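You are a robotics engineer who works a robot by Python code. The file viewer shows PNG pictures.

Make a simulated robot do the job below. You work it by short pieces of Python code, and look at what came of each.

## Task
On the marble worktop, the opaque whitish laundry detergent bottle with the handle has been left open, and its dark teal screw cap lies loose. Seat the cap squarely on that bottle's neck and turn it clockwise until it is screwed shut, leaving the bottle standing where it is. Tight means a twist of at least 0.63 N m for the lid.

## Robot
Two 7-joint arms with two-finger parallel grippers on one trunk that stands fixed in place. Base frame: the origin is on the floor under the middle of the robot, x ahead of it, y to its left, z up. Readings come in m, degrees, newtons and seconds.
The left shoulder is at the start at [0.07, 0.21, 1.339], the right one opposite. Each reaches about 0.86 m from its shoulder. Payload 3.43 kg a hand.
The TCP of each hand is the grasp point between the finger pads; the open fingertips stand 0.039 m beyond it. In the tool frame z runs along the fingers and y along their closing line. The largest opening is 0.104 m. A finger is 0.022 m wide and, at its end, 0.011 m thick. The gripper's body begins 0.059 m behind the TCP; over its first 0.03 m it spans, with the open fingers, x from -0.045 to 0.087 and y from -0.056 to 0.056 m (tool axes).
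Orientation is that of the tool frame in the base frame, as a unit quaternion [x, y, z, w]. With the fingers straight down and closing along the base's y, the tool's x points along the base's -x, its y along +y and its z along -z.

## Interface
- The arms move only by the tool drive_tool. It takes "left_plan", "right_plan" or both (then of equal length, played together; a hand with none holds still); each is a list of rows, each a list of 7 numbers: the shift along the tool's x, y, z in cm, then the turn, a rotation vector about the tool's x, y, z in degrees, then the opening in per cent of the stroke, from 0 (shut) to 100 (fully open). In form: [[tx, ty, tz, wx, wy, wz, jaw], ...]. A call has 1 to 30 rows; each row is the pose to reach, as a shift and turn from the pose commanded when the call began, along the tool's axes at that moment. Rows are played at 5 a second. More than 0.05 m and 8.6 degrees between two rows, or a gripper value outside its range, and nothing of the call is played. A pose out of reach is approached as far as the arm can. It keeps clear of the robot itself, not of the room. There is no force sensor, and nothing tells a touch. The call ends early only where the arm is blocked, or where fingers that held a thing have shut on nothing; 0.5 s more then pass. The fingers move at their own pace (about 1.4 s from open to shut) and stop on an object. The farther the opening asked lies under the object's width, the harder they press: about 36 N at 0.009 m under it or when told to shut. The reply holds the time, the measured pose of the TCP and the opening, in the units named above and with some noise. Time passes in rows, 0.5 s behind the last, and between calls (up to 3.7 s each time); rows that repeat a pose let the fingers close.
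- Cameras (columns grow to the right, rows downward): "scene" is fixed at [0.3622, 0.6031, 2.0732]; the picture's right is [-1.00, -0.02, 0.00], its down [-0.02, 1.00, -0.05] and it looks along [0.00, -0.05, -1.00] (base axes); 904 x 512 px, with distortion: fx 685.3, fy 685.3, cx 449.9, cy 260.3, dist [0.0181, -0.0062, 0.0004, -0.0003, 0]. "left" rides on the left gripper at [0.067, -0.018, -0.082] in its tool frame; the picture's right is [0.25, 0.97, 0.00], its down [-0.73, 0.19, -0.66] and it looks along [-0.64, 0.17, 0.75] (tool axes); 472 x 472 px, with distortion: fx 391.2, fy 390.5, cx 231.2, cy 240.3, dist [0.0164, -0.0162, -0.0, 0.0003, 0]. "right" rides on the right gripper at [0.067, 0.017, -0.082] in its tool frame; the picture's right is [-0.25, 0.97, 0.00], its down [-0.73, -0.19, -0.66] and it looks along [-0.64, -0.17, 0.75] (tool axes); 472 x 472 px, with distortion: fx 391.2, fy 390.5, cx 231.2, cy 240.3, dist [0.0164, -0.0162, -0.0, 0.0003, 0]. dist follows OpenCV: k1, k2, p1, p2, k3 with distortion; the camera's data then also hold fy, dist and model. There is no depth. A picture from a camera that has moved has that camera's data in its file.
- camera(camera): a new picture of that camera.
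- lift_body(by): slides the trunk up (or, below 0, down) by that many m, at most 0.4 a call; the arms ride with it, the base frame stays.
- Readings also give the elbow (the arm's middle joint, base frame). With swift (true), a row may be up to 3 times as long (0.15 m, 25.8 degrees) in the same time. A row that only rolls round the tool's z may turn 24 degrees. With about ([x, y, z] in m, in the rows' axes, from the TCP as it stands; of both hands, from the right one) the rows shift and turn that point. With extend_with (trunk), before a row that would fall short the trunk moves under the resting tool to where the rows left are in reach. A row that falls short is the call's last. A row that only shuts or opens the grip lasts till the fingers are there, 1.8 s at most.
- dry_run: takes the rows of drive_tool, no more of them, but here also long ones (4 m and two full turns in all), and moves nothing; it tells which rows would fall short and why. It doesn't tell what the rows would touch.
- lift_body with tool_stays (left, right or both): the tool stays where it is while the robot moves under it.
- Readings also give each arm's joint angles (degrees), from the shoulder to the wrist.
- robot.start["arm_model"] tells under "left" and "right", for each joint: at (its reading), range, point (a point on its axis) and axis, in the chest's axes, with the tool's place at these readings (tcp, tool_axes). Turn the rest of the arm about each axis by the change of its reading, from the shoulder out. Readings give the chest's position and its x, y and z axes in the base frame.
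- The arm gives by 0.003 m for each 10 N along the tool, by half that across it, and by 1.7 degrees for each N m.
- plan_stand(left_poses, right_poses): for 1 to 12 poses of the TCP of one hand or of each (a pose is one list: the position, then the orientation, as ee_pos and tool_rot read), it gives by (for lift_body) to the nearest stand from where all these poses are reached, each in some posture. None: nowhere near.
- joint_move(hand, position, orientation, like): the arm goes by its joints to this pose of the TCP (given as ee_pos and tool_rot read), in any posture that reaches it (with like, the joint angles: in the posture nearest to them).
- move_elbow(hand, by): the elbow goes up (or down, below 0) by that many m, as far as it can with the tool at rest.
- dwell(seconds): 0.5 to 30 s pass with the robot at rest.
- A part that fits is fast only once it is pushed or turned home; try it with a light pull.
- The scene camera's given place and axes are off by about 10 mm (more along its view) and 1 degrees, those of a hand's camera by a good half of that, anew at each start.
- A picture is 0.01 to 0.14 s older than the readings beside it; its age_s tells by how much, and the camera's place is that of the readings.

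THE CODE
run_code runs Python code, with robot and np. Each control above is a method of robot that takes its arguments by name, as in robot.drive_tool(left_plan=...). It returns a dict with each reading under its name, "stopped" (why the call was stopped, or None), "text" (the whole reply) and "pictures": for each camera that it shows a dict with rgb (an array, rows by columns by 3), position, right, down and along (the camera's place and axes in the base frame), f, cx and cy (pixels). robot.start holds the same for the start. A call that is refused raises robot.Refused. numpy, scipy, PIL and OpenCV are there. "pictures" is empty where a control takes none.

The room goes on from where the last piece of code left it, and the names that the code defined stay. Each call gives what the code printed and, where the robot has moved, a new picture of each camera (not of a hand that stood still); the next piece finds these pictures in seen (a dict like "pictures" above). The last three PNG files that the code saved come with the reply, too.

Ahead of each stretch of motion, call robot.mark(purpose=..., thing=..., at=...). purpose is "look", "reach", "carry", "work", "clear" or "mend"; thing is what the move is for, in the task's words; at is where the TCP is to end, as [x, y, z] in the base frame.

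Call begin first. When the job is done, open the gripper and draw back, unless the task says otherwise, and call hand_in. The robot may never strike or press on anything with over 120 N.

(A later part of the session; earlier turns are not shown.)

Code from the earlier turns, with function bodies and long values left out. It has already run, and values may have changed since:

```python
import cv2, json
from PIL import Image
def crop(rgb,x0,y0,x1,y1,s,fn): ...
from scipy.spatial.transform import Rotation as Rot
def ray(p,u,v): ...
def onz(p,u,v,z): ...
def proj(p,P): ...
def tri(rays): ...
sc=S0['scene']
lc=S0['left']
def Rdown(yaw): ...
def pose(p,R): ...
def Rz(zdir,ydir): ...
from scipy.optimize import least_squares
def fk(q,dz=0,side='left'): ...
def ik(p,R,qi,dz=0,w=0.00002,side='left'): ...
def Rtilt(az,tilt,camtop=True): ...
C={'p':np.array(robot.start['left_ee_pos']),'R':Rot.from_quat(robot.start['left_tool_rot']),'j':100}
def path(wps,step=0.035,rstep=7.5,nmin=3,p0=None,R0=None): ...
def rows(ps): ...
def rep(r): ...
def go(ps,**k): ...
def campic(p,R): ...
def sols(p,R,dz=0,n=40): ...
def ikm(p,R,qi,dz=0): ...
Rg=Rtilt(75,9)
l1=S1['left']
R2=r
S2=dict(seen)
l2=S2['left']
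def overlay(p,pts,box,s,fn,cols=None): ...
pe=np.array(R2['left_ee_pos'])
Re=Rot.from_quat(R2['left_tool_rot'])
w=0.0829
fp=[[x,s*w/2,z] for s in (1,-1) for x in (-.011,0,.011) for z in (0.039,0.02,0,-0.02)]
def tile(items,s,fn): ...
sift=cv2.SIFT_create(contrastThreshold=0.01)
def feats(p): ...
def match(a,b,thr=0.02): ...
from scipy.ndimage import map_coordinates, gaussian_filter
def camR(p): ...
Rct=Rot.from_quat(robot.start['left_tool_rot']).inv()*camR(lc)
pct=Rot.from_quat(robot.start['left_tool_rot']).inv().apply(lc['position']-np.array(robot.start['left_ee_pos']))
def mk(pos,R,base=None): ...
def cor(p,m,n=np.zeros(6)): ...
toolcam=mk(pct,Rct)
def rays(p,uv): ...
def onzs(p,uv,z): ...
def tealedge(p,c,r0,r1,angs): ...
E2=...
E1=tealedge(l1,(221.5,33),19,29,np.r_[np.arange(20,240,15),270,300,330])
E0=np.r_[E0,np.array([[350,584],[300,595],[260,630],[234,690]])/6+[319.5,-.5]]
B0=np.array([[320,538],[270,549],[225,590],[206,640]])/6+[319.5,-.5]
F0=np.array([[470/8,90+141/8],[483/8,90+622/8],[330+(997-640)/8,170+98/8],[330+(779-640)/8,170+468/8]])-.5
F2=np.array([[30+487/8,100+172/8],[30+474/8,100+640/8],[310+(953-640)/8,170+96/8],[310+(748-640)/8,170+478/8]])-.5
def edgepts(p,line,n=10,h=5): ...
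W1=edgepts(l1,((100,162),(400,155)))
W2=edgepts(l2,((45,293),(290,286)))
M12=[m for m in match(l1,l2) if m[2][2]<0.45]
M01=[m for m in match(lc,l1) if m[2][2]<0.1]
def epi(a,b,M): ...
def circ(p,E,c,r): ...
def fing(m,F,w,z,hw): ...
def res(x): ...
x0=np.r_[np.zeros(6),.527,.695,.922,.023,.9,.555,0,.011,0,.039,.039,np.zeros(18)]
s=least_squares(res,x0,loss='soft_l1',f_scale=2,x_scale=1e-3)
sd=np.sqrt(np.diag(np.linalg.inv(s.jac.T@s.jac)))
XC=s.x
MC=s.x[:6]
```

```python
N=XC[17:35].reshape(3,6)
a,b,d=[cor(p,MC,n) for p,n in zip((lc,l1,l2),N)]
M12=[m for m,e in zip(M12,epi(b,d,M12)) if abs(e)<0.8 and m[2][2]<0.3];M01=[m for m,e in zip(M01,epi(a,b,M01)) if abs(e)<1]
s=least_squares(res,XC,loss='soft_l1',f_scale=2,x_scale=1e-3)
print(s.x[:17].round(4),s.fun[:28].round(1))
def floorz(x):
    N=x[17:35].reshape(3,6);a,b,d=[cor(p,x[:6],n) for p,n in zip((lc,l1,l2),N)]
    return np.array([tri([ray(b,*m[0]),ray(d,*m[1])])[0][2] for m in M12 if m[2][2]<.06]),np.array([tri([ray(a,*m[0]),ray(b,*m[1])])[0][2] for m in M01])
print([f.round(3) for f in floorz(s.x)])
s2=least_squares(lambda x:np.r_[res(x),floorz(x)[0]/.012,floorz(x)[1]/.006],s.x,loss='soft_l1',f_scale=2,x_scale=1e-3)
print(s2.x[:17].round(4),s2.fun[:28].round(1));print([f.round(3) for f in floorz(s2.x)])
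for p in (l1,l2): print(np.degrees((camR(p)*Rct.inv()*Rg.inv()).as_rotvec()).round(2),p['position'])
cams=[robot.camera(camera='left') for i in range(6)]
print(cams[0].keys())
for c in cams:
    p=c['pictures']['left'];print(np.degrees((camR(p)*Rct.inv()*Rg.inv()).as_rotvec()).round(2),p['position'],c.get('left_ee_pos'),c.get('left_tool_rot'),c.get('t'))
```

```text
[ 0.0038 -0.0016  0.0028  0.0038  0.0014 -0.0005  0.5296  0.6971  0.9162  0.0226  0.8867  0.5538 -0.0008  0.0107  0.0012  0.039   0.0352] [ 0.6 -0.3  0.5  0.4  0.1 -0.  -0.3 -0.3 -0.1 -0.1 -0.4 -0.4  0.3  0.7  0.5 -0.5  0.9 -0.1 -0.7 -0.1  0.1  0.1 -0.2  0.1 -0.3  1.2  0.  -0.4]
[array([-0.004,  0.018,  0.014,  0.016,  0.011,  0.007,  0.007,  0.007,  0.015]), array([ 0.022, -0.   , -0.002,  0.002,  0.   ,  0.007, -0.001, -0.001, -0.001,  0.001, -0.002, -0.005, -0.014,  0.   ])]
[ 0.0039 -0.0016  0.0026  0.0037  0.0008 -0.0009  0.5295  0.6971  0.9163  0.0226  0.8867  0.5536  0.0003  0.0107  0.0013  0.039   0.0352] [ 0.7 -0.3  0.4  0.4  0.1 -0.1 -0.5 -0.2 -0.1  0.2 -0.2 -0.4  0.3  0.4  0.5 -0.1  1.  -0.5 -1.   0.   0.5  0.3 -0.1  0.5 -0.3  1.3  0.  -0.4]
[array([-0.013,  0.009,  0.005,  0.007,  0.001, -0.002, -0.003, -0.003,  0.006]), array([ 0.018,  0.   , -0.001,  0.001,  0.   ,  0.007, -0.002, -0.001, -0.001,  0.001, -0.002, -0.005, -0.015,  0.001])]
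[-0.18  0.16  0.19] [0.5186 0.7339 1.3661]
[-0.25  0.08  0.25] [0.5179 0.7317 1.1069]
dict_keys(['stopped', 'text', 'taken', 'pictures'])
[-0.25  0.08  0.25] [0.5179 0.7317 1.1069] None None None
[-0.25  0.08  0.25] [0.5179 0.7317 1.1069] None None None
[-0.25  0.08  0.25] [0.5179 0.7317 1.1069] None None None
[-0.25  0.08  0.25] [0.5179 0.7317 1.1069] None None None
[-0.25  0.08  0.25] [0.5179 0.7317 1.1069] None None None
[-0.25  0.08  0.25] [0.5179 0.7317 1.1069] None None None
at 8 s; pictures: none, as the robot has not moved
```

```python
XC=s2.x;MC=XC[:6]
pg=np.array([0.5296,0.6974,0.906])-Rg.apply([0,0,.023])
ps=path([(pg,Rg,62)],step=0.022)
print(robot.dry_run(left_plan=rows(ps))['text'])
robot.mark(purpose='reach',thing='dark teal screw cap',at=[float(x) for x in pg])
R3=go(ps)
```

```text
every row is in reach
t 11.2 stopped None pos [0.5266 0.6912 0.928 ] err mm [-2.1 -2.7 -0.7] rot err [-0.08  0.11  0.26] w 0.0639 q [-61.9, 139.5, -12.7, 35.9, -26.3, 65.0, 8.2] elbow [0.3172, 0.4435, 1.1771] chest [0.0047, 0.0033, 1.0791]
at 11 s; pictures: scene, left
```

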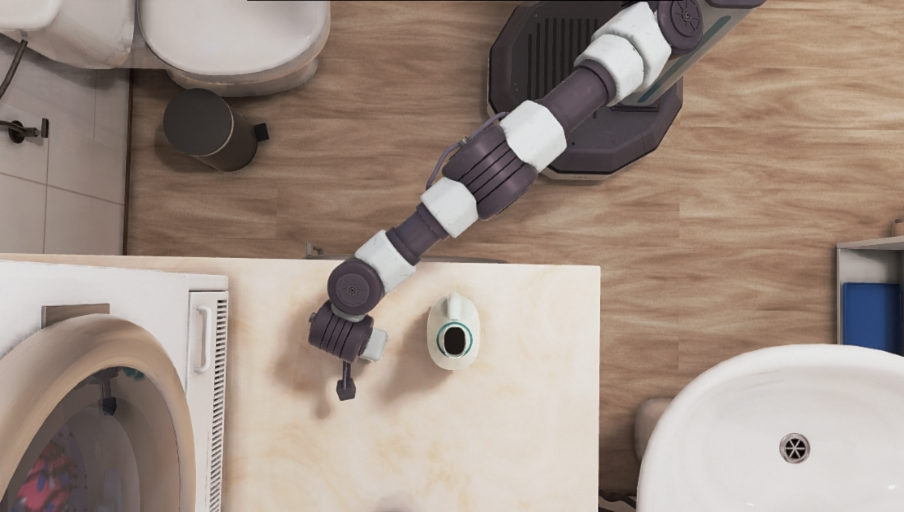

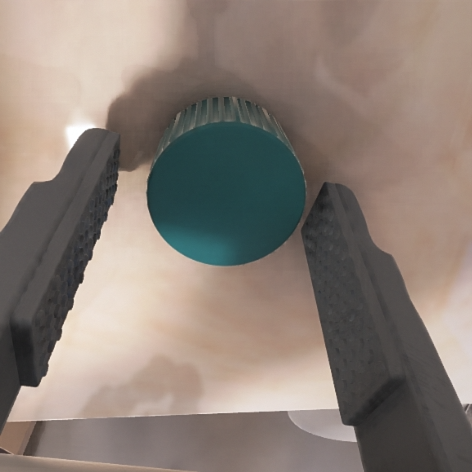

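```python
S3=dict(seen);l3=S3['left']
def toolpose(p):
    R=camR(p)*Rct.inv();return p['position']-R.apply([0.067,-0.018,-0.082]),R
print(toolpose(l3)[0],C['p'],toolpose(l2)[0],R2['left_ee_pos'],toolpose(l1)[0],toolpose(lc)[0])
def ring(c,r,n=48): 
    t=np.linspace(0,2*np.pi,n,endpoint=False);return np.array(c)+np.stack([r*np.cos(t),r*np.sin(t),0*t],1)
c3=cor(l3,MC)
overlay(l3,[proj(c3,ring(XC[6:9],XC[9])),proj(c3,ring([*XC[6:8],XC[10]],XC[9]+.0007))],(90,80,360,280),5,'a.png')
tile([(l3,(60,110,140,220)),(l3,(290,170,370,280))],8,'b.png')
```

```text
[0.52695523 0.69229075 0.92725243] [0.52866877 0.69392461 0.92871683] [0.52159801 0.67513416 1.01566606] [0.5215, 0.6753, 1.0159] [0.52211783 0.67743126 1.27479882] [0.4283639  0.4564361  1.38099833]
at 11 s; pictures: a.png, b.png
```

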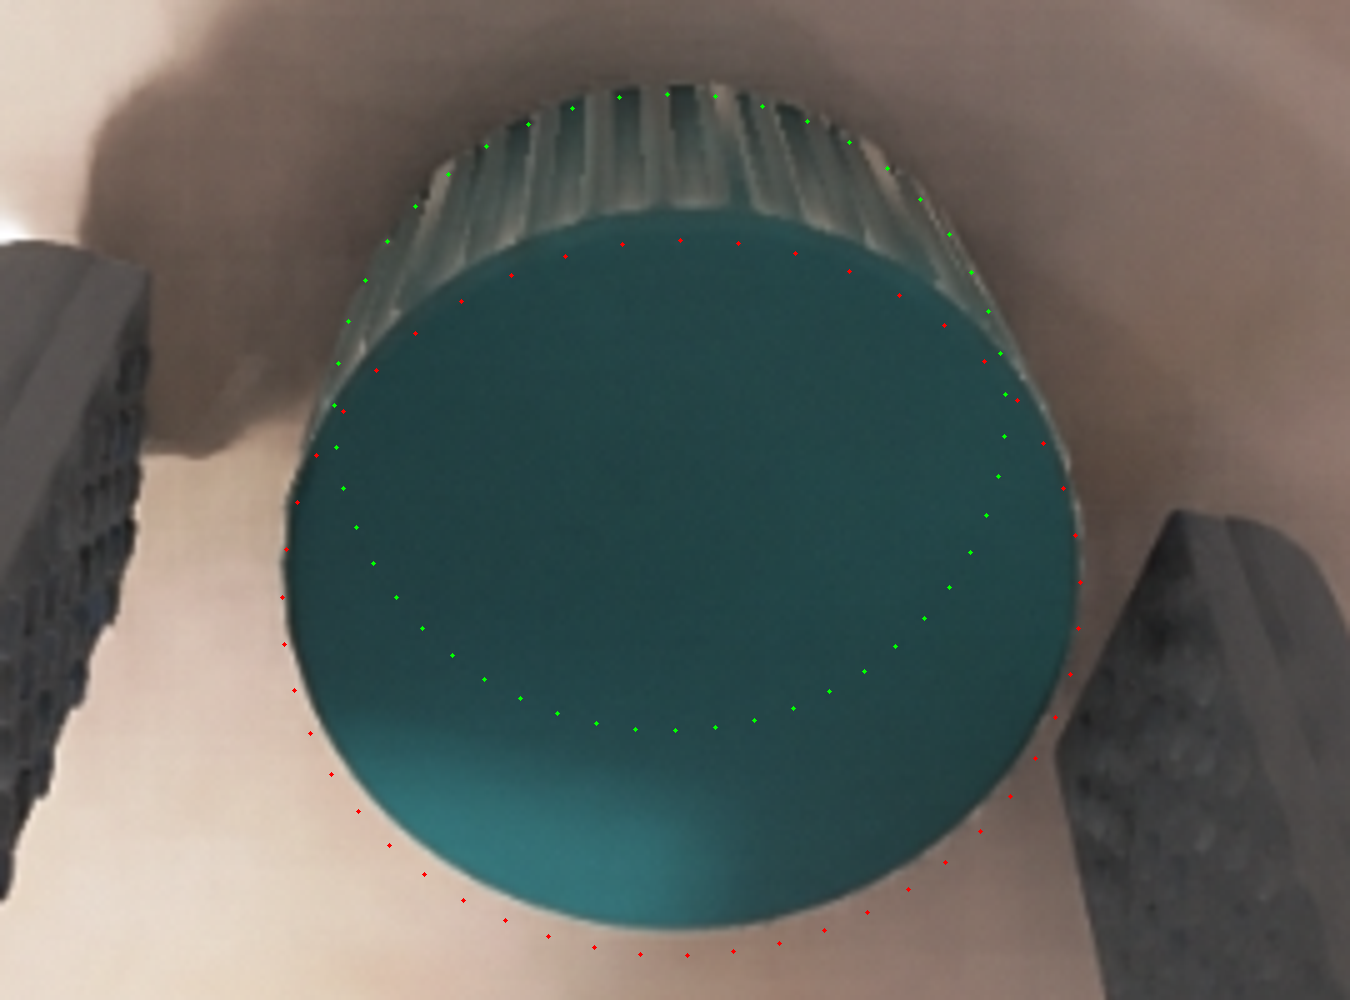

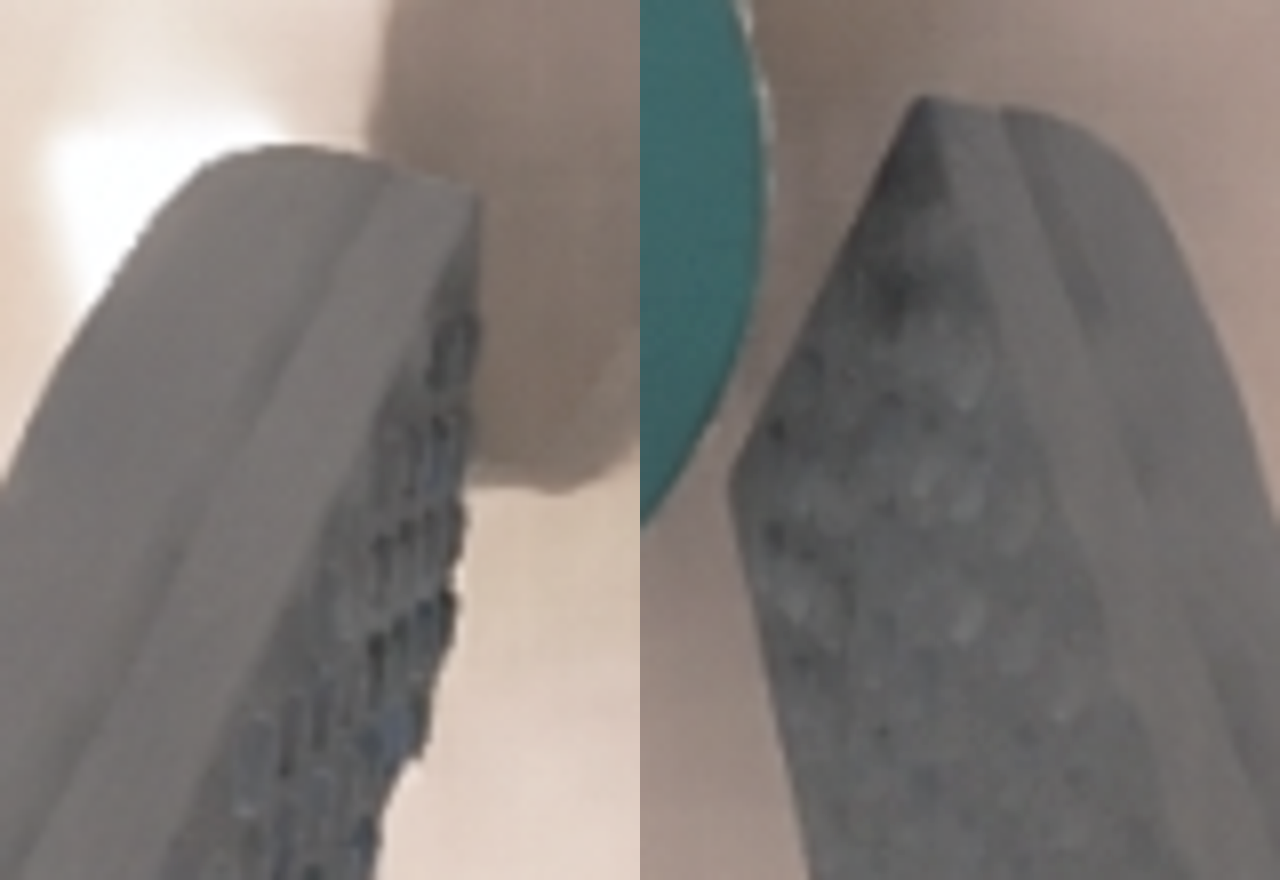

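```python
toolcam=mk(np.array([0.067,-0.018,-0.082]),Rct)
E3=tealedge(l3,(226,193),68,84,np.arange(0,190,10))
E3=np.r_[E3,np.array([[690,207],[520,242],[400,316],[870,246],[980,325]])/5+[89.5,79.5]]
B3=np.array([[690,84],[620,87],[520,124],[795,103]])/5+[89.5,79.5]
F3=np.array([[60+483/8,110+190/8],[60+455/8,110+655/8],[290+(921-640)/8,170+91/8],[290+(727-640)/8,170+484/8]])-.5
W3=edgepts(l3,((50,420),(280,411)))
def res(x):
    m=x[:6];c=x[6:9];r=x[9];zt,ye,sl=x[10:13];hw,dw,z0,z2,z3=x[13:18];N=x[18:42].reshape(4,6)
    a,b,d,e=[cor(p,m,n) for p,n in zip((lc,l1,l2,l3),N)]
    o=[m[:3]/.006,m[3:]/np.radians(.6),N[:,:3].ravel()/.0009,N[:,3:].ravel()/np.radians(.12),[(hw-.011)/.001,dw/.001,(z0-.039)/.001,(z2-.039)/.01,(z3-.039)/.01]]
    o+=[circ(a,E0,c,r)/.7,circ(b,E1,c,r)/.7,circ(d,E2,c,r)/.7,circ(e,E3,c,r)/.7,circ(a,B0,np.r_[c[:2],zt],r+.0002)/.7,circ(e,B3,np.r_[c[:2],zt],r+.0002)/2]
    for p,W in ((b,W1),(d,W2),(e,W3)):
        X=onzs(p,W,zt);o.append((X[:,1]-ye-sl*(X[:,0]-.5))/.001)
    o+=[epi(b,d,M12)/.7,epi(a,b,M01)/.7,fing(m,F0,.104+dw,z0,hw)/.7,fing(m,F2,.083+dw,z2,hw)/.7,fing(m,F3,.064+dw,z3,hw)/.7]
    o+=[np.array([tri([ray(a,*k[0]),ray(b,*k[1])])[0][2] for k in M01])/.008]
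    return np.concatenate(o)
s=least_squares(res,np.r_[XC[:17],.033,np.zeros(24)],loss='soft_l1',f_scale=2,x_scale=1e-3)
print(s.x[:18].round(4));print(s.fun.round(1));XC=s.x;MC=XC[:6]
def cap_in_tool(E,Rtool,r):
    tc=cor(toolcam,MC);w=mk(Rtool.apply(tc['position']),Rtool*camR(tc))
    k=least_squares(lambda c:circ(w,E,c,r),[0,0,-.012]);return k.x,Rtool.inv().apply(k.x),k.fun.std()
print(cap_in_tool(E3,Rot.from_quat(R3['left_tool_rot']),XC[9]))
```

```text
[ 0.0042 -0.0044  0.003   0.0029  0.002  -0.0003  0.5302  0.6994  0.9128  0.0228  0.883   0.5551  0.0006  0.0107  0.0012  0.039   0.0351  0.0318]
[ 0.7 -0.7  0.5  0.3  0.2 -0.  -0.  -0.   0.2 -0.1 -0.2 -0.2  0.1  0.8 -0.   0.  -0.6  0.1  0.3  0.2 -0.7 -0.3  0.2  0.5  0.5 -0.2  0.3 -0.3  0.   0.  -0.3
  1.2 -0.  -0.4 -0.7 -0.2 -0.2 -0.2  0.1 -0.3 -0.4 -0.2 -0.2 -0.3 -0.3 -0.4 -0.  -0.1 -0.3  0.3 -0.3 -0.4  0.4 -0.2 -0.2 -0.1 -0.1 -0.1 -0.3 -0.4 -0.3 -0.2
 -0.  -0.   0.2 -0.1  0.3 -0.1 -0.  -0.4  0.1  0.  -0.   0.   0.1  0.2 -0.1 -0.1 -0.2  0.3 -0.  -0.1 -0.1 -0.  -0.1  0.4 -0.1  0.1  0.   0.1 -0.2 -0.3 -0.4
 -0.4 -0.  -0.1 -0.1  0.   0.3  0.1  0.5  0.4  0.3  0.   0.1  0.  -0.  -0.4 -0.2 -0.   0.3  0.5 -0.1  0.3  0.8  0.3 -0.6 -0.4 -0.8 -0.8 -0.6 -0.5 -0.9 -0.3
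 -0.2  0.  -0.3 -0.2 -0.5 -0.3  0.1  0.4 -0.2 -0.2  0.2  0.1 -0.2 -0.1  0.   0.2  0.1 -0.2 -0.1  0.1 -0.1  0.1  0.1  0.  -0.   0.2  0.2  0.2  0.2  0.3  0.1
  0.4 -0.1  0.2 -0.2 -0.2  0.1 -0.3 -0.2 -0.2  0.1 -0.3 -0.1 -0.1  0.5 -0.   0.4  0.1 -0.1 -0.1 -0.3  0.4  0.5  0.4 -0.3  0.  -0.4  0.3 -0.1 -0.3  0.6 -0.
 -0.3 -0.2 -0.1 -0.4 -0.   0.2  0.1  0.   0.2 -0.2  0.2  0.6  0.3 -0.1  0.2 -0.3  0.9  0.3 -0.9  0.3 -0.5 -0.1 -0.2 -0.3  2.2  0.  -0.2  0.1 -0.   0.9 -0.2
 -0.1 -0.2  0.2 -0.3 -0.6 -1.8  0.1]
(array([ 0.00318919,  0.00775024, -0.01449726]), array([0.00596428, 0.0011351 , 0.01560598]), np.float64(0.20337863265635028))
at 11 s; pictures: none, as the robot has not moved
```

```python
pg2=C['p']+np.array([0.0022,0.0042,-0.007])
ps=[((C['p']+pg2)/2,Rg,58),(pg2,Rg,54),(pg2,Rg,54),(pg2,Rg,0)]
t=robot.dry_run(left_plan=rows(ps))['text'];print(t)
assert 'every row' in t
robot.mark(purpose='reach',thing='dark teal screw cap',at=[float(x) for x in pg2])
R4=go(ps)
```

```text
every row is in reach
t 12.9 stopped None pos [0.5299 0.6954 0.9231] err mm [-1.  -2.7  1.4] rot err [ 0.17  0.02 -0.08] w 0.0456 q [-63.9, 139.1, -12.2, 33.8, -25.1, 65.7, 8.7] elbow [0.3205, 0.4477, 1.1688] chest [0.0049, 0.0035, 1.0791]
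at 13 s; pictures: scene, left
```

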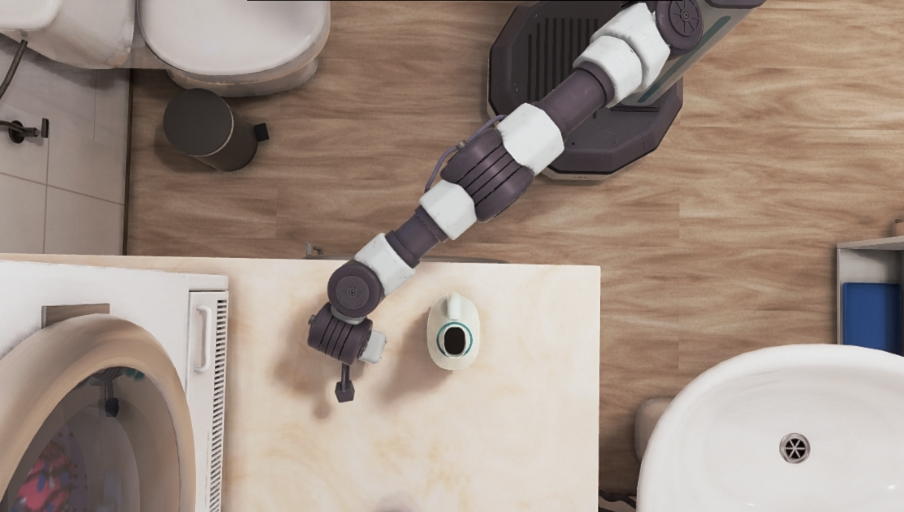

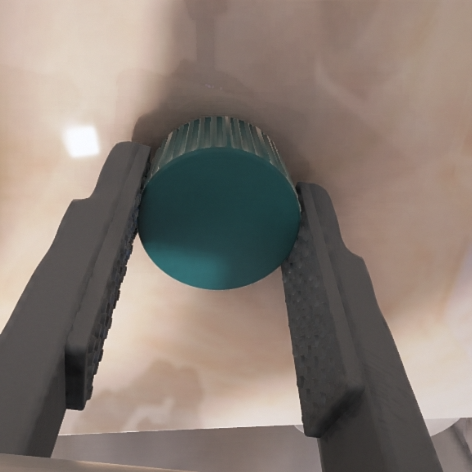

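```python
S4=dict(seen);l4=S4['left']
E4=tealedge(l4,(219,218),66,84,np.arange(45,160,8))
tile([(l4,(120,100,320,300))],5,'a.png')
Rgr=Rot.from_quat(R4['left_tool_rot'])
print(cap_in_tool(E4,Rgr,XC[9]))
for zt in (1.17,1.22):
  for dz in (0.0,0.05,0.1):
    q=np.array([-30,138,-37,70,-10,54,160.]);print('cone',zt,dz)
    for az in range(230,-100,-40):
        R=Rtilt(az,9);q[6]-=40*(az<230);q,e=ikm(np.array([.355,.668,zt]),R,q,dz)
        print('   ',az,q.round(0),round(e,4))
```

```text
(array([ 0.00089257,  0.00311627, -0.008328  ]), array([0.00187432, 0.00006066, 0.00873765]), np.float64(0.0796776393997832))
cone 1.17 0.0
    230 [-39. 127. -13.  60. -59.  58. 131.] 0.0
    190 [-38. 128. -12.  63. -61.  51.  93.] 0.0
    150 [-32. 127. -12.  71. -61.  40.  58.] 0.0
    110 [-23. 124. -13.  79. -60.  30.  22.] 0.0
    70 [-14. 121. -16.  83. -58.  25. -17.] 0.0
    30 [ -7. 118. -19.  82. -57.  27. -59.] 0.0
    -10 [  -9.  117.  -19.   77.  -57.   35. -103.] 0.0
    -50 [ -20.  120.  -17.   69.  -56.   47. -145.] 0.0
    -90 [ -30.  128.  -28.   68.  -34.   60. -172.] 0.0
cone 1.17 0.05
    230 [-41. 125. -17.  65. -44.  55. 143.] 0.0
    190 [-43. 124.  -7.  64. -58.  46.  96.] 0.0
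    150 [-37. 123.  -7.  72. -59.  34.  60.] 0.0
    110 [-28. 120.  -9.  80. -58.  24.  24.] 0.0
    70 [-18. 116. -14.  84. -57.  19. -16.] 0.0
    30 [-10. 113. -18.  83. -55.  21. -59.] 0.0
    -10 [ -12.  112.  -18.   78.  -55.   30. -103.] 0.0
    -50 [ -24.  115.  -14.   70.  -53.   41. -144.] 0.0
    -90 [ -35.  123.  -23.   69.  -34.   54. -172.] 0.0
cone 1.17 0.1
    230 [-48. 124. -18.  66. -30.  52. 152.] 0.0
    190 [-49. 124. -12.  67. -42.  45. 107.] 0.0
    150 [-44. 123.  -9.  73. -48.  33.  67.] 0.0
    110 [-36. 120. -11.  80. -47.  23.  29.] 0.0
    70 [-27. 116. -16.  85. -44.  18. -11.] 0.0
    30 [-19. 113. -21.  84. -42.  20. -54.] 0.0
    -10 [-20. 112. -21.  79. -41.  29. -97.] 0.0
    -50 [ -31.  114.  -16.   72.  -40.   40. -137.] 0.0
    -90 [ -42.  119.  -17.   67.  -33.   50. -172.] 0.0
cone 1.22 0.0
    230 [-37. 132. -20.  57. -60.  66. 128.] 0.0
    190 [-36. 134. -19.  61. -61.  59.  90.] 0.0
    150 [-30. 133. -16.  69. -62.  47.  55.] 0.0
    110 [-21. 130. -15.  77. -62.  36.  19.] 0.0
    70 [-12. 126. -17.  81. -61.  31. -19.] 0.0
    30 [ -7. 123. -19.  80. -60.  33. -61.] 0.0
    -10 [  -9.  123.  -19.   75.  -59.   41. -104.] 0.0
    -50 [ -19.  124.  -18.   66.  -60.   53. -148.] 0.0
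    -90 [ -27.  133.  -32.   67.  -33.   66. -172.] 0.0
cone 1.22 0.05
    230 [-39. 127. -13.  60. -59.  58. 131.] 0.0
    190 [-38. 128. -12.  63. -61.  51.  93.] 0.0
    150 [-32. 127. -12.  71. -61.  40.  58.] 0.0
    110 [-23. 124. -13.  79. -60.  30.  22.] 0.0
    70 [-14. 121. -16.  83. -58.  25. -17.] 0.0
    30 [ -7. 118. -19.  82. -57.  27. -59.] 0.0
    -10 [  -9.  117.  -19.   77.  -57.   35. -103.] 0.0
    -50 [ -20.  120.  -17.   69.  -56.   47. -145.] 0.0
    -90 [ -30.  128.  -28.   68.  -34.   60. -172.] 0.0
cone 1.22 0.1
    230 [-41. 125. -17.  65. -44.  55. 143.] 0.0
    190 [-43. 124.  -7.  64. -58.  46.  96.] 0.0
    150 [-37. 123.  -7.  72. -59.  34.  60.] 0.0
    110 [-28. 120.  -9.  80. -58.  24.  24.] 0.0
    70 [-18. 116. -14.  84. -57.  19. -16.] 0.0
    30 [-10. 113. -18.  83. -55.  21. -59.] 0.0
    -10 [ -12.  112.  -18.   78.  -55.   30. -103.] 0.0
    -50 [ -24.  115.  -14.   70.  -53.   41. -144.] 0.0
    -90 [ -35.  123.  -23.   69.  -34.   54. -172.] 0.0
at 13 s; pictures: a.png
```

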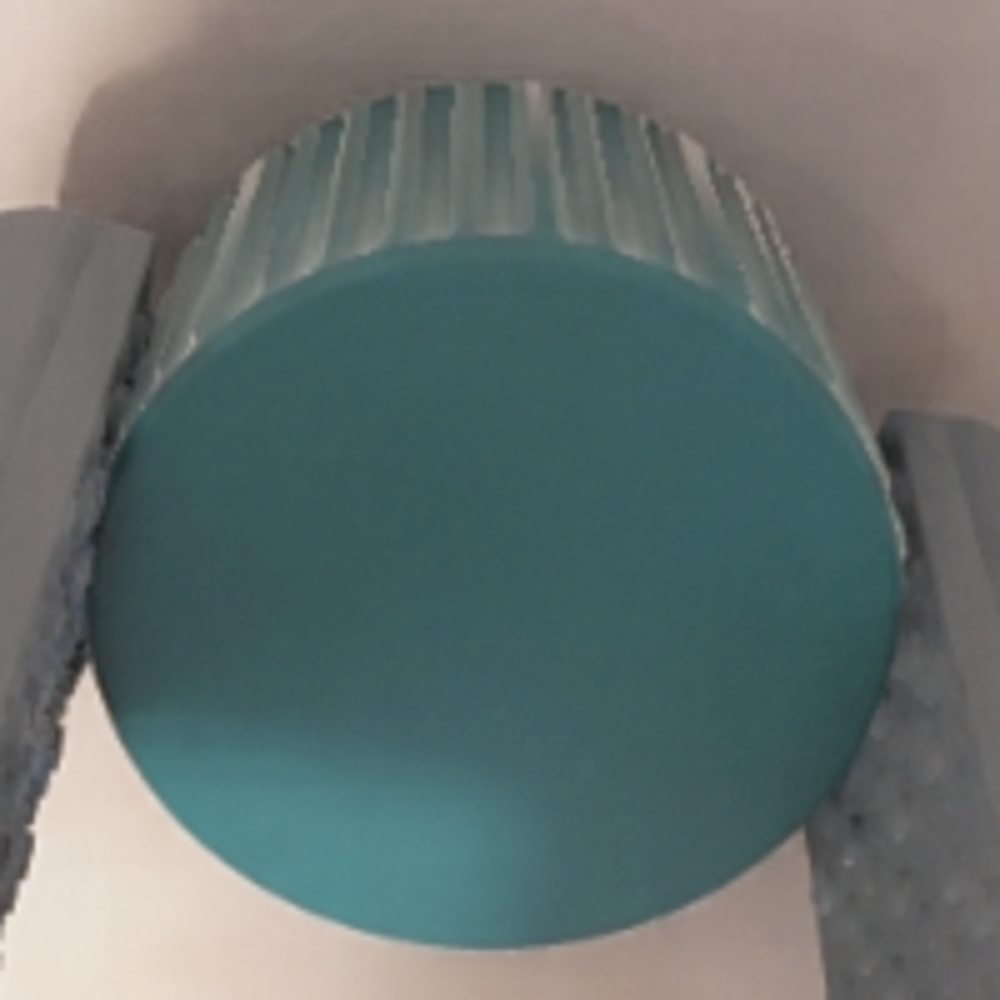

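```python
robot.mark(purpose='carry',thing='dark teal screw cap',at=[float(x) for x in C['p']+[0,0,0.36]])
r=robot.lift_body(by=0.36);C['p']=C['p']+[0,0,0.36];rep(r);R5=r
for p,az in (([.47,.67,1.29],150),([.46,.66,1.29],165),([.45,.65,1.29],180),([.43,.64,1.29],200),([.42,.64,1.29],220),([.41,.65,1.29],235),([.40,.66,1.29],235),([.44,.65,1.29],235),([.44,.68,1.29],200)):
    print(p,az,proj(campic(p,Rtilt(az,9)),[[.357,.671,1.17],[.357,.668,1.21]]).round().tolist())
```

```text
t 17.9 stopped None pos [0.5304 0.6958 1.281 ] err mm [-0.5 -2.3 -0.7] rot err [ 0.17  0.02 -0.08] w 0.0452 q [-64.9, 139.0, -10.6, 32.2, -28.3, 66.0, 5.9] elbow [0.3225, 0.4456, 1.5233] chest [0.0057, 0.0035, 1.4379]
[0.47, 0.67, 1.29] 150 [[143.0, -170.0], [114.0, -211.0]]
[0.46, 0.66, 1.29] 165 [[245.0, -149.0], [245.0, -187.0]]
[0.45, 0.65, 1.29] 180 [[324.0, -89.0], [345.0, -112.0]]
[0.43, 0.64, 1.29] 200 [[362.0, 25.0], [389.0, 27.0]]
[0.42, 0.64, 1.29] 220 [[355.0, 93.0], [381.0, 107.0]]
[0.41, 0.65, 1.29] 235 [[329.0, 118.0], [350.0, 135.0]]
[0.4, 0.66, 1.29] 235 [[306.0, 107.0], [323.0, 123.0]]
[0.44, 0.65, 1.29] 235 [[385.0, 97.0], [418.0, 111.0]]
[0.44, 0.68, 1.29] 200 [[312.0, -56.0], [330.0, -74.0]]
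at 18 s; pictures: scene, right, left
```

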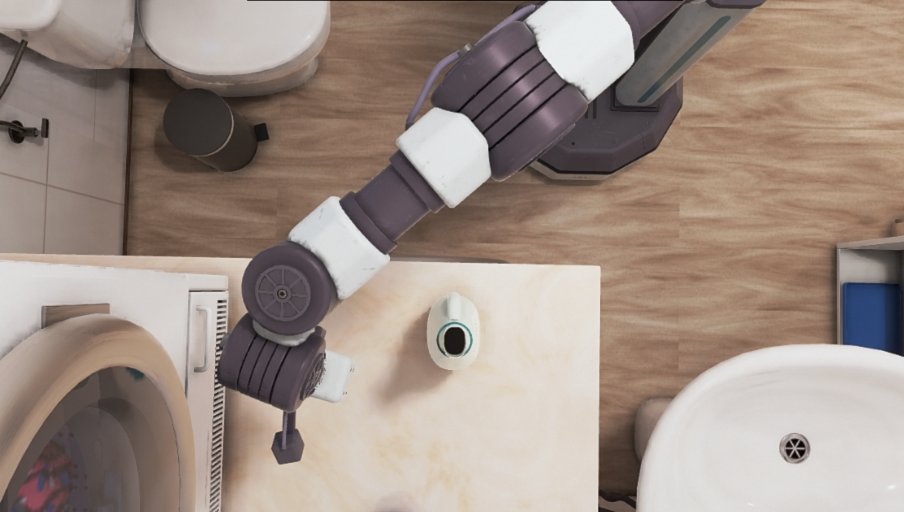

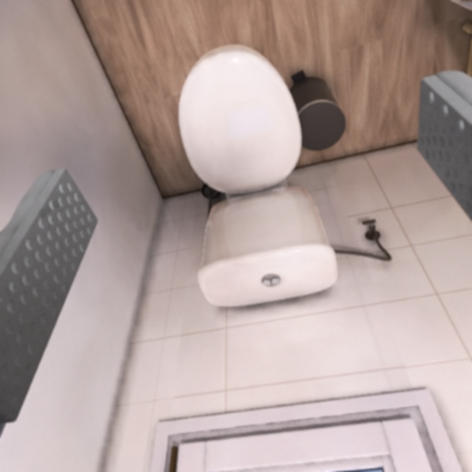

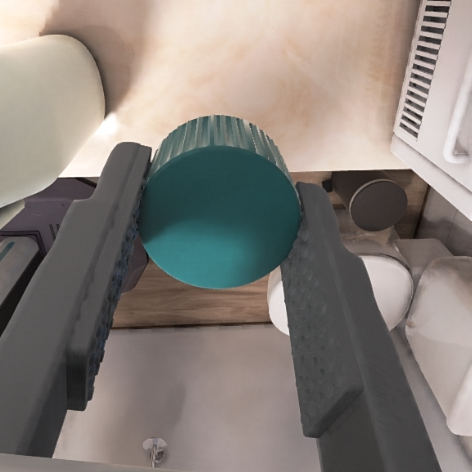

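```python
S5=dict(seen)
pV=np.array([0.435,0.662,1.288]);p0=C['p'].copy()
n=24;u=np.arange(1,n+1)/n;ua=u-0.2*np.sin(2*np.pi*u)/(2*np.pi);up=1-(1-ua)**1.8
ps=[(p0+(pV-p0)*b,Rtilt(75+(238-75)*a,9),0) for a,b in zip(ua,up)]
t=robot.dry_run(left_plan=rows(ps))['text'];print(t)
assert 'every row' in t
robot.mark(purpose='carry',thing='dark teal screw cap',at=[float(x) for x in pV])
R6=go(ps)
```

```text
every row is in reach
t 23.2 stopped None pos [0.4353 0.6605 1.2885] err mm [ 0.3 -1.5  0.5] rot err [-0.13  0.24 -0.05] w 0.0452 q [-56.4, 134.9, -10.3, 40.8, -55.4, 76.0, 140.9] elbow [0.293, 0.4662, 1.5495] chest [0.0051, 0.004, 1.4386]
at 23 s; pictures: scene, left
```

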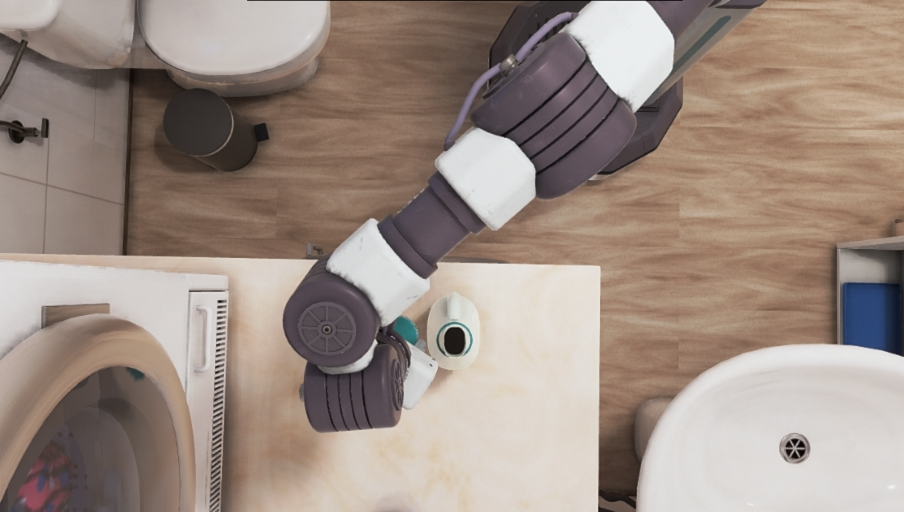

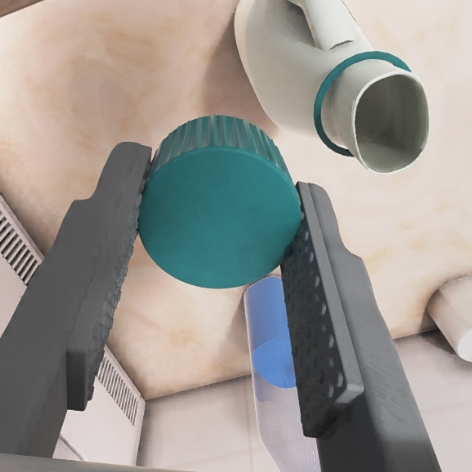

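```python
S6=dict(seen);l6=S6['left'];s6=S6['scene']
crop(l6['rgb'],290,20,450,190,7,'a.png')
crop(s6['rgb'],380,285,490,380,11,'b.png')
```

```text
at 23 s; pictures: a.png, b.png
```

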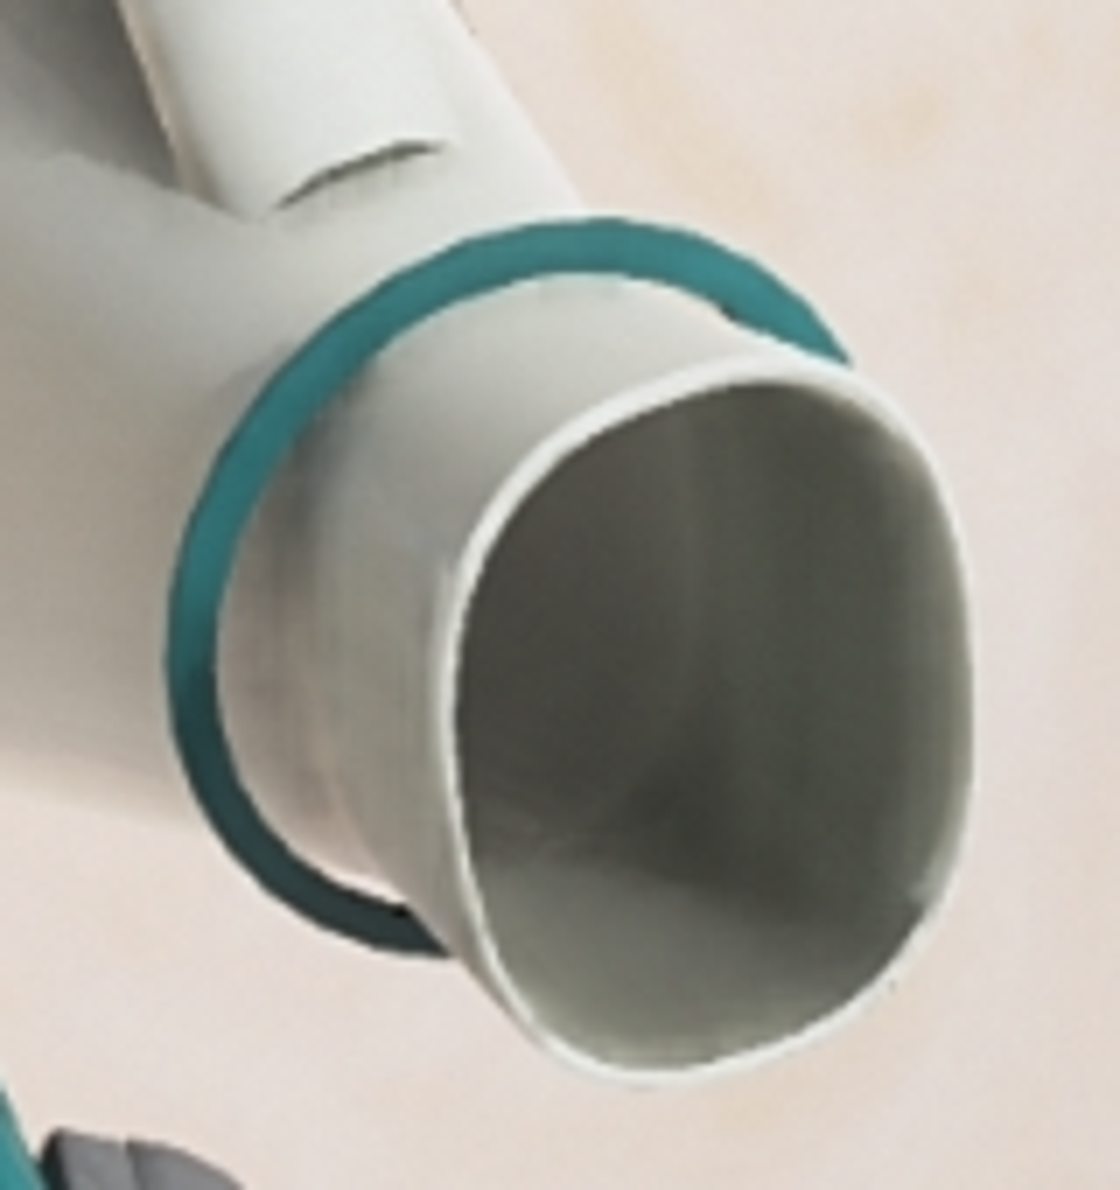

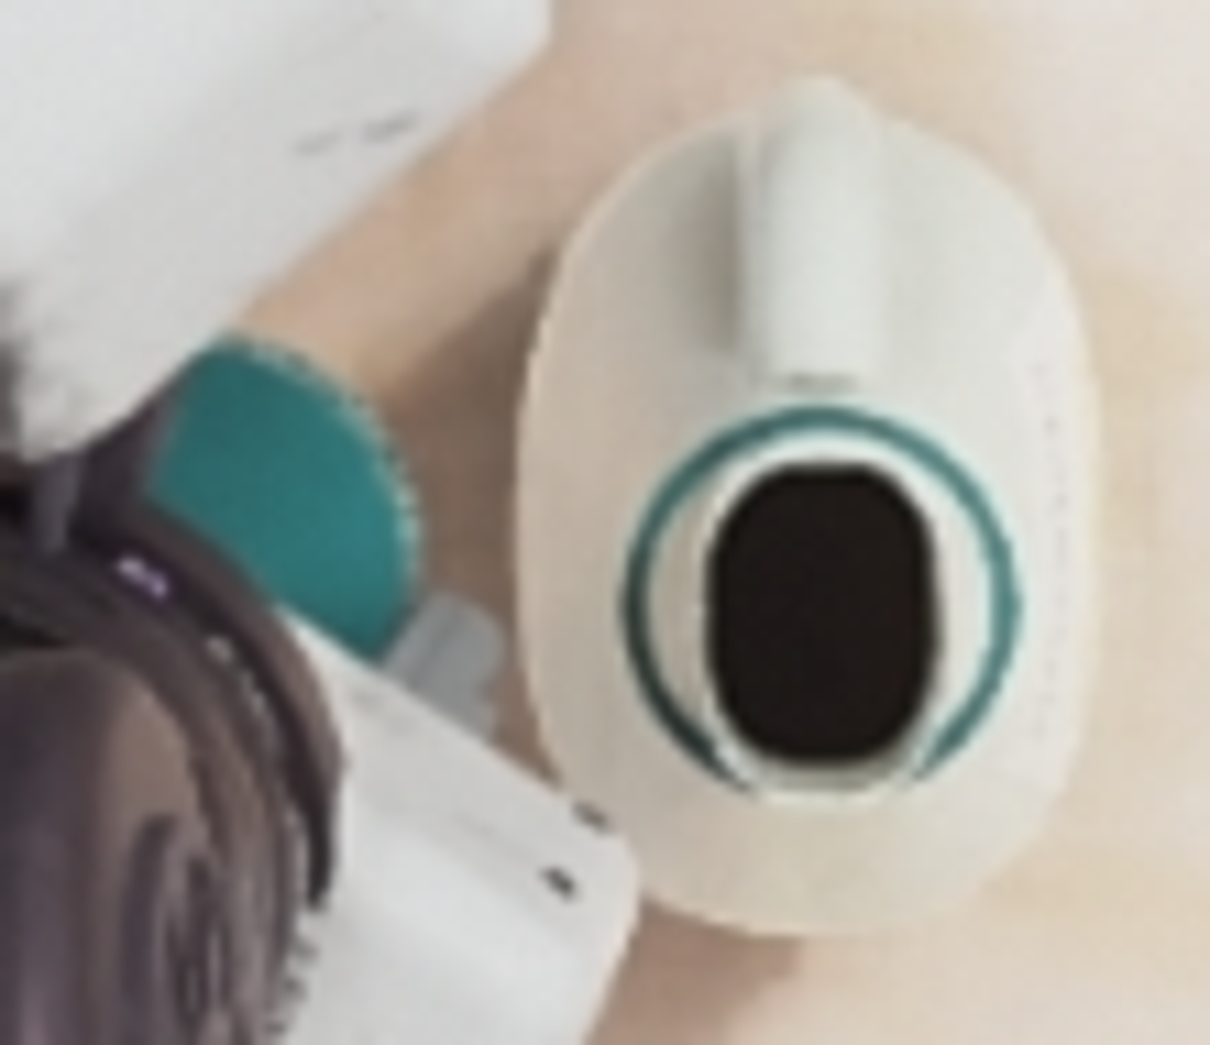

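```python
def px(pts,x0,y0,s): return np.array(pts,float)/s+[x0-.5,y0-.5]
# collar centre line
RG6=px([(600,244),(500,258),(400,309),(300,391),(240,480),(200,580),(191,660),(205,760),(262,860),(340,912),(400,930),(700,270),(780,312)],290,20,7)
RGs=px([(820,419),(740,437),(680,482),(645,540),(635,605),(648,675),(690,738),(900,437),(960,482),(997,545),(1007,605),(993,675),(955,735)],380,285,11)
# inner rim edge
RM6=px([(760,381),(660,402),(570,452),(500,525),(465,610),(455,700),(462,800),(485,910),(530,1010),(590,1058),(650,1070),(740,1055),(830,1015),(900,950),(945,870)],290,20,7)
RMs=px([(820,460),(770,468),(730,505),(708,570),(705,630),(712,700),(870,468),(910,505),(935,570),(940,630),(935,700),(820,790),(770,780),(880,778)],380,285,11)
CAPs=px([(230,342),(290,365),(345,408),(385,470),(402,540),(398,590)],380,285,11)
Es=tealedge(sc,(353.4,345.3),10,17,np.r_[np.arange(20,70,15),np.arange(190,290,15)])
Ws=edgepts(sc,((540,264.5),(590,265.5)),5,3);Ws=np.r_[Ws,edgepts(sc,((140,256),(290,259)),5,3)]
capT=np.array([0.0019,0.0001,0.0087]);axT=Rgr.inv().apply([0,0,-1]);capH=0.0298;capB=capT+axT*capH
p6=(np.array(R6['left_ee_pos'])+toolpose(l6)[0]+C['p'])/3;Rr6=Rot.from_quat(R6['left_tool_rot'])
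print(toolpose(l6)[0],R6['left_ee_pos'],fk(np.array(R6['left_joint angles']),.1)[0])
def handcam(p,R,base=None): return cor(mk(p+R.apply(toolcam['position']),R*Rct,base),MC)
c6=handcam(p6,Rr6,l6)
def sup(p,E,c,a,b,n,th):
    X=onzs(p,E,c[2]);d=X[:,:2]-c[:2];d=d@np.array([[np.cos(th),-np.sin(th)],[np.sin(th),np.cos(th)]])
    k=(np.abs(d[:,0]/a)**n+np.abs(d[:,1]/b)**n)**(1/n);return (1-1/k)*np.linalg.norm(d,axis=1)/np.linalg.norm(X-p['position'],axis=1)*p['f']
def res2(x):
    m=x[:6];cs=cor(sc,m);c=x[6:9];r=x[9];zt,a,b,n,th,ox,oy=x[10:17];ct=np.r_[c[0]+ox,c[1]+oy,zt]
    o=[m[:3]/[.01,.01,.02],m[3:]/np.radians(1),[ox/.0005,oy/.0005],circ(cs,Es,XC[6:9],XC[9])/.6,circ(cs,CAPs,p6+Rr6.apply(capT),XC[9])/.6,(onzs(cs,Ws,XC[10])[:,1]-XC[11])/.002]
    o+=[circ(cs,RGs,c,r)/.4,circ(c6,RG6,c,r)/.7,sup(cs,RMs,ct,a,b,n,th)/.5,sup(c6,RM6,ct,a,b,n,th)/.7]
    return np.concatenate(o)
s=least_squares(res2,np.r_[np.zeros(6),.357,.67,1.15,.023,1.18,.014,.02,2.5,0,0,0],x_scale='jac',loss='soft_l1',f_scale=2)
print(s.x.round(4));print(np.sqrt(np.diag(np.linalg.inv(s.jac.T@s.jac))).round(4));print(s.fun.round(1));XN=s.x
```

```text
[0.43244865 0.66068111 1.28729568] [0.4353, 0.6605, 1.2885] [0.43018687 0.65707622 1.29100932]
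[-0.0119  0.003  -0.0011  0.      0.0026 -0.0061  0.3648  0.6671  1.197   0.0215  1.227   0.0133  0.0187  2.5298  0.0426  0.0001  0.    ]
[0.0017 0.0017 0.006  0.0017 0.002  0.002  0.0005 0.0006 0.0018 0.0002 0.0014 0.0002 0.0002 0.1195 0.0199 0.0002 0.0003]
[-1.2  0.3 -0.1  0.   0.1 -0.3  0.2  0.   1.3 -0.4  0.1  0.4  0.7  0.8  0.2 -0.3 -0.7 -0.4  0.8  1.   0.7  0.5  0.2 -0.  -0.5 -0.1 -0.3 -0.2 -0.4 -0.5 -0.
 -0.3 -0.   0.2 -0.1 -0.1 -0.   0.2  0.3 -0.   0.1  0.  -0.1 -0.   0.1  0.1  0.   0.1  0.5  0.4 -0.6 -0.2 -0.4  0.1  0.   0.3  0.5 -0.2 -0.7 -0.6  0.4 -0.8
 -0.7 -0.8 -0.5 -0.2 -0.1 -0.9 -1.1 -0.4 -0.1 -0.  -0.4 -0.5 -0.6  0.4  0.9  0.1  0.2  0.  -0.2  0.   0.2  0.6  0.3 -0.1  0.1 -0.1 -0.1  1. ]
at 23 s; pictures: none, as the robot has not moved
```

```python
def capPose(x,y,zb,az):
    R=Rtilt(az,9);return np.array([x,y,zb])-R.apply(capB),R
print(Rtilt(238,9).apply(axT), C['p']+C['R'].apply(capB))
for x,y in ((0.40,.665),(0.405,.667),(0.40,.675),(.395,.68)):
    p,R=capPose(x,y,1.25,248);print(proj(handcam(p,R),[XN[6:9],[*XN[6:8],XN[10]]]).round())
p,R=capPose(0.400,0.672,1.25,248)
ps=path([(p,R,0)],step=0.02,nmin=3)
robot.mark(purpose='carry',thing='dark teal screw cap',at=[float(x) for x in p])
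R7=go(ps)
```

```text
[ 0.00048058  0.00296344 -0.99999549] [0.43321386 0.65939567 1.24990447]
[[293. 129.]
 [306. 152.]]
[[304. 123.]
 [319. 145.]]
[[292. 107.]
 [305. 127.]]
[[280.  97.]
 [292. 115.]]
t 24.3 stopped None pos [0.4001 0.6733 1.2873] err mm [-1.2 -1.6 -0.8] rot err [-0.01 -0.01  0.08] w 0.0452 q [-50.7, 130.6, -8.7, 44.0, -63.2, 70.2, 142.6] elbow [0.2662, 0.4813, 1.5586] chest [0.005, 0.0042, 1.4386]
at 24 s; pictures: scene, left
```

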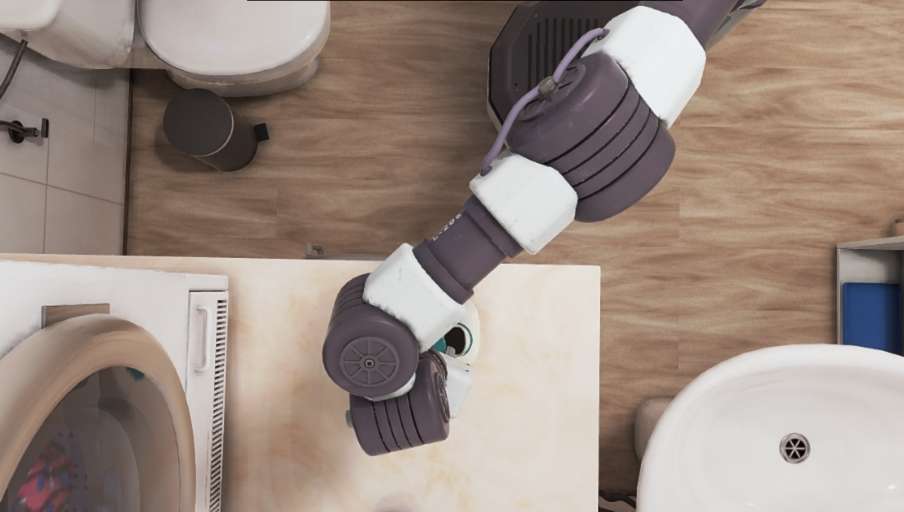

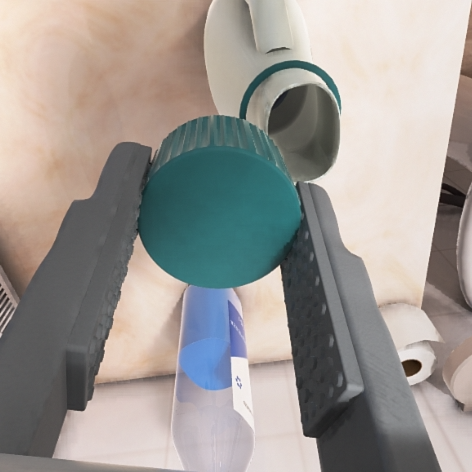

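```python
S7=dict(seen);l7=S7['left']
print(toolpose(l7)[0],R7['left_ee_pos'],C['p'])
p7=(np.array(R7['left_ee_pos'])+toolpose(l7)[0]+C['p'])/3;Rr7=Rot.from_quat(R7['left_tool_rot'])
c7=handcam(p7,Rr7,l7)
def rim(x,n=48):
    t=np.linspace(0,2*np.pi,n,endpoint=False);a,b,k,th=x[11:15]
    d=np.stack([a*np.sign(np.cos(t))*np.abs(np.cos(t))**(2/k),b*np.sign(np.sin(t))*np.abs(np.sin(t))**(2/k)],1)@np.array([[np.cos(th),np.sin(th)],[-np.sin(th),np.cos(th)]])
    return np.c_[d+x[6:8],np.full(n,x[10])]
overlay(l7,[proj(c7,ring(XN[6:9],XN[9])),proj(c7,rim(XN)),proj(c7,ring(p7+Rr7.apply(capT),XC[9])),proj(c7,ring(p7+Rr7.apply(capB),XC[9]))],(130,50,360,300),5,'a.png')
crop(l7['rgb'],225,50,355,190,8,'b.png')
```

```text
[0.3994012  0.67284218 1.28688258] [0.4001, 0.6733, 1.2873] [0.40130677 0.67487492 1.28809553]
at 24 s; pictures: a.png, b.png
```

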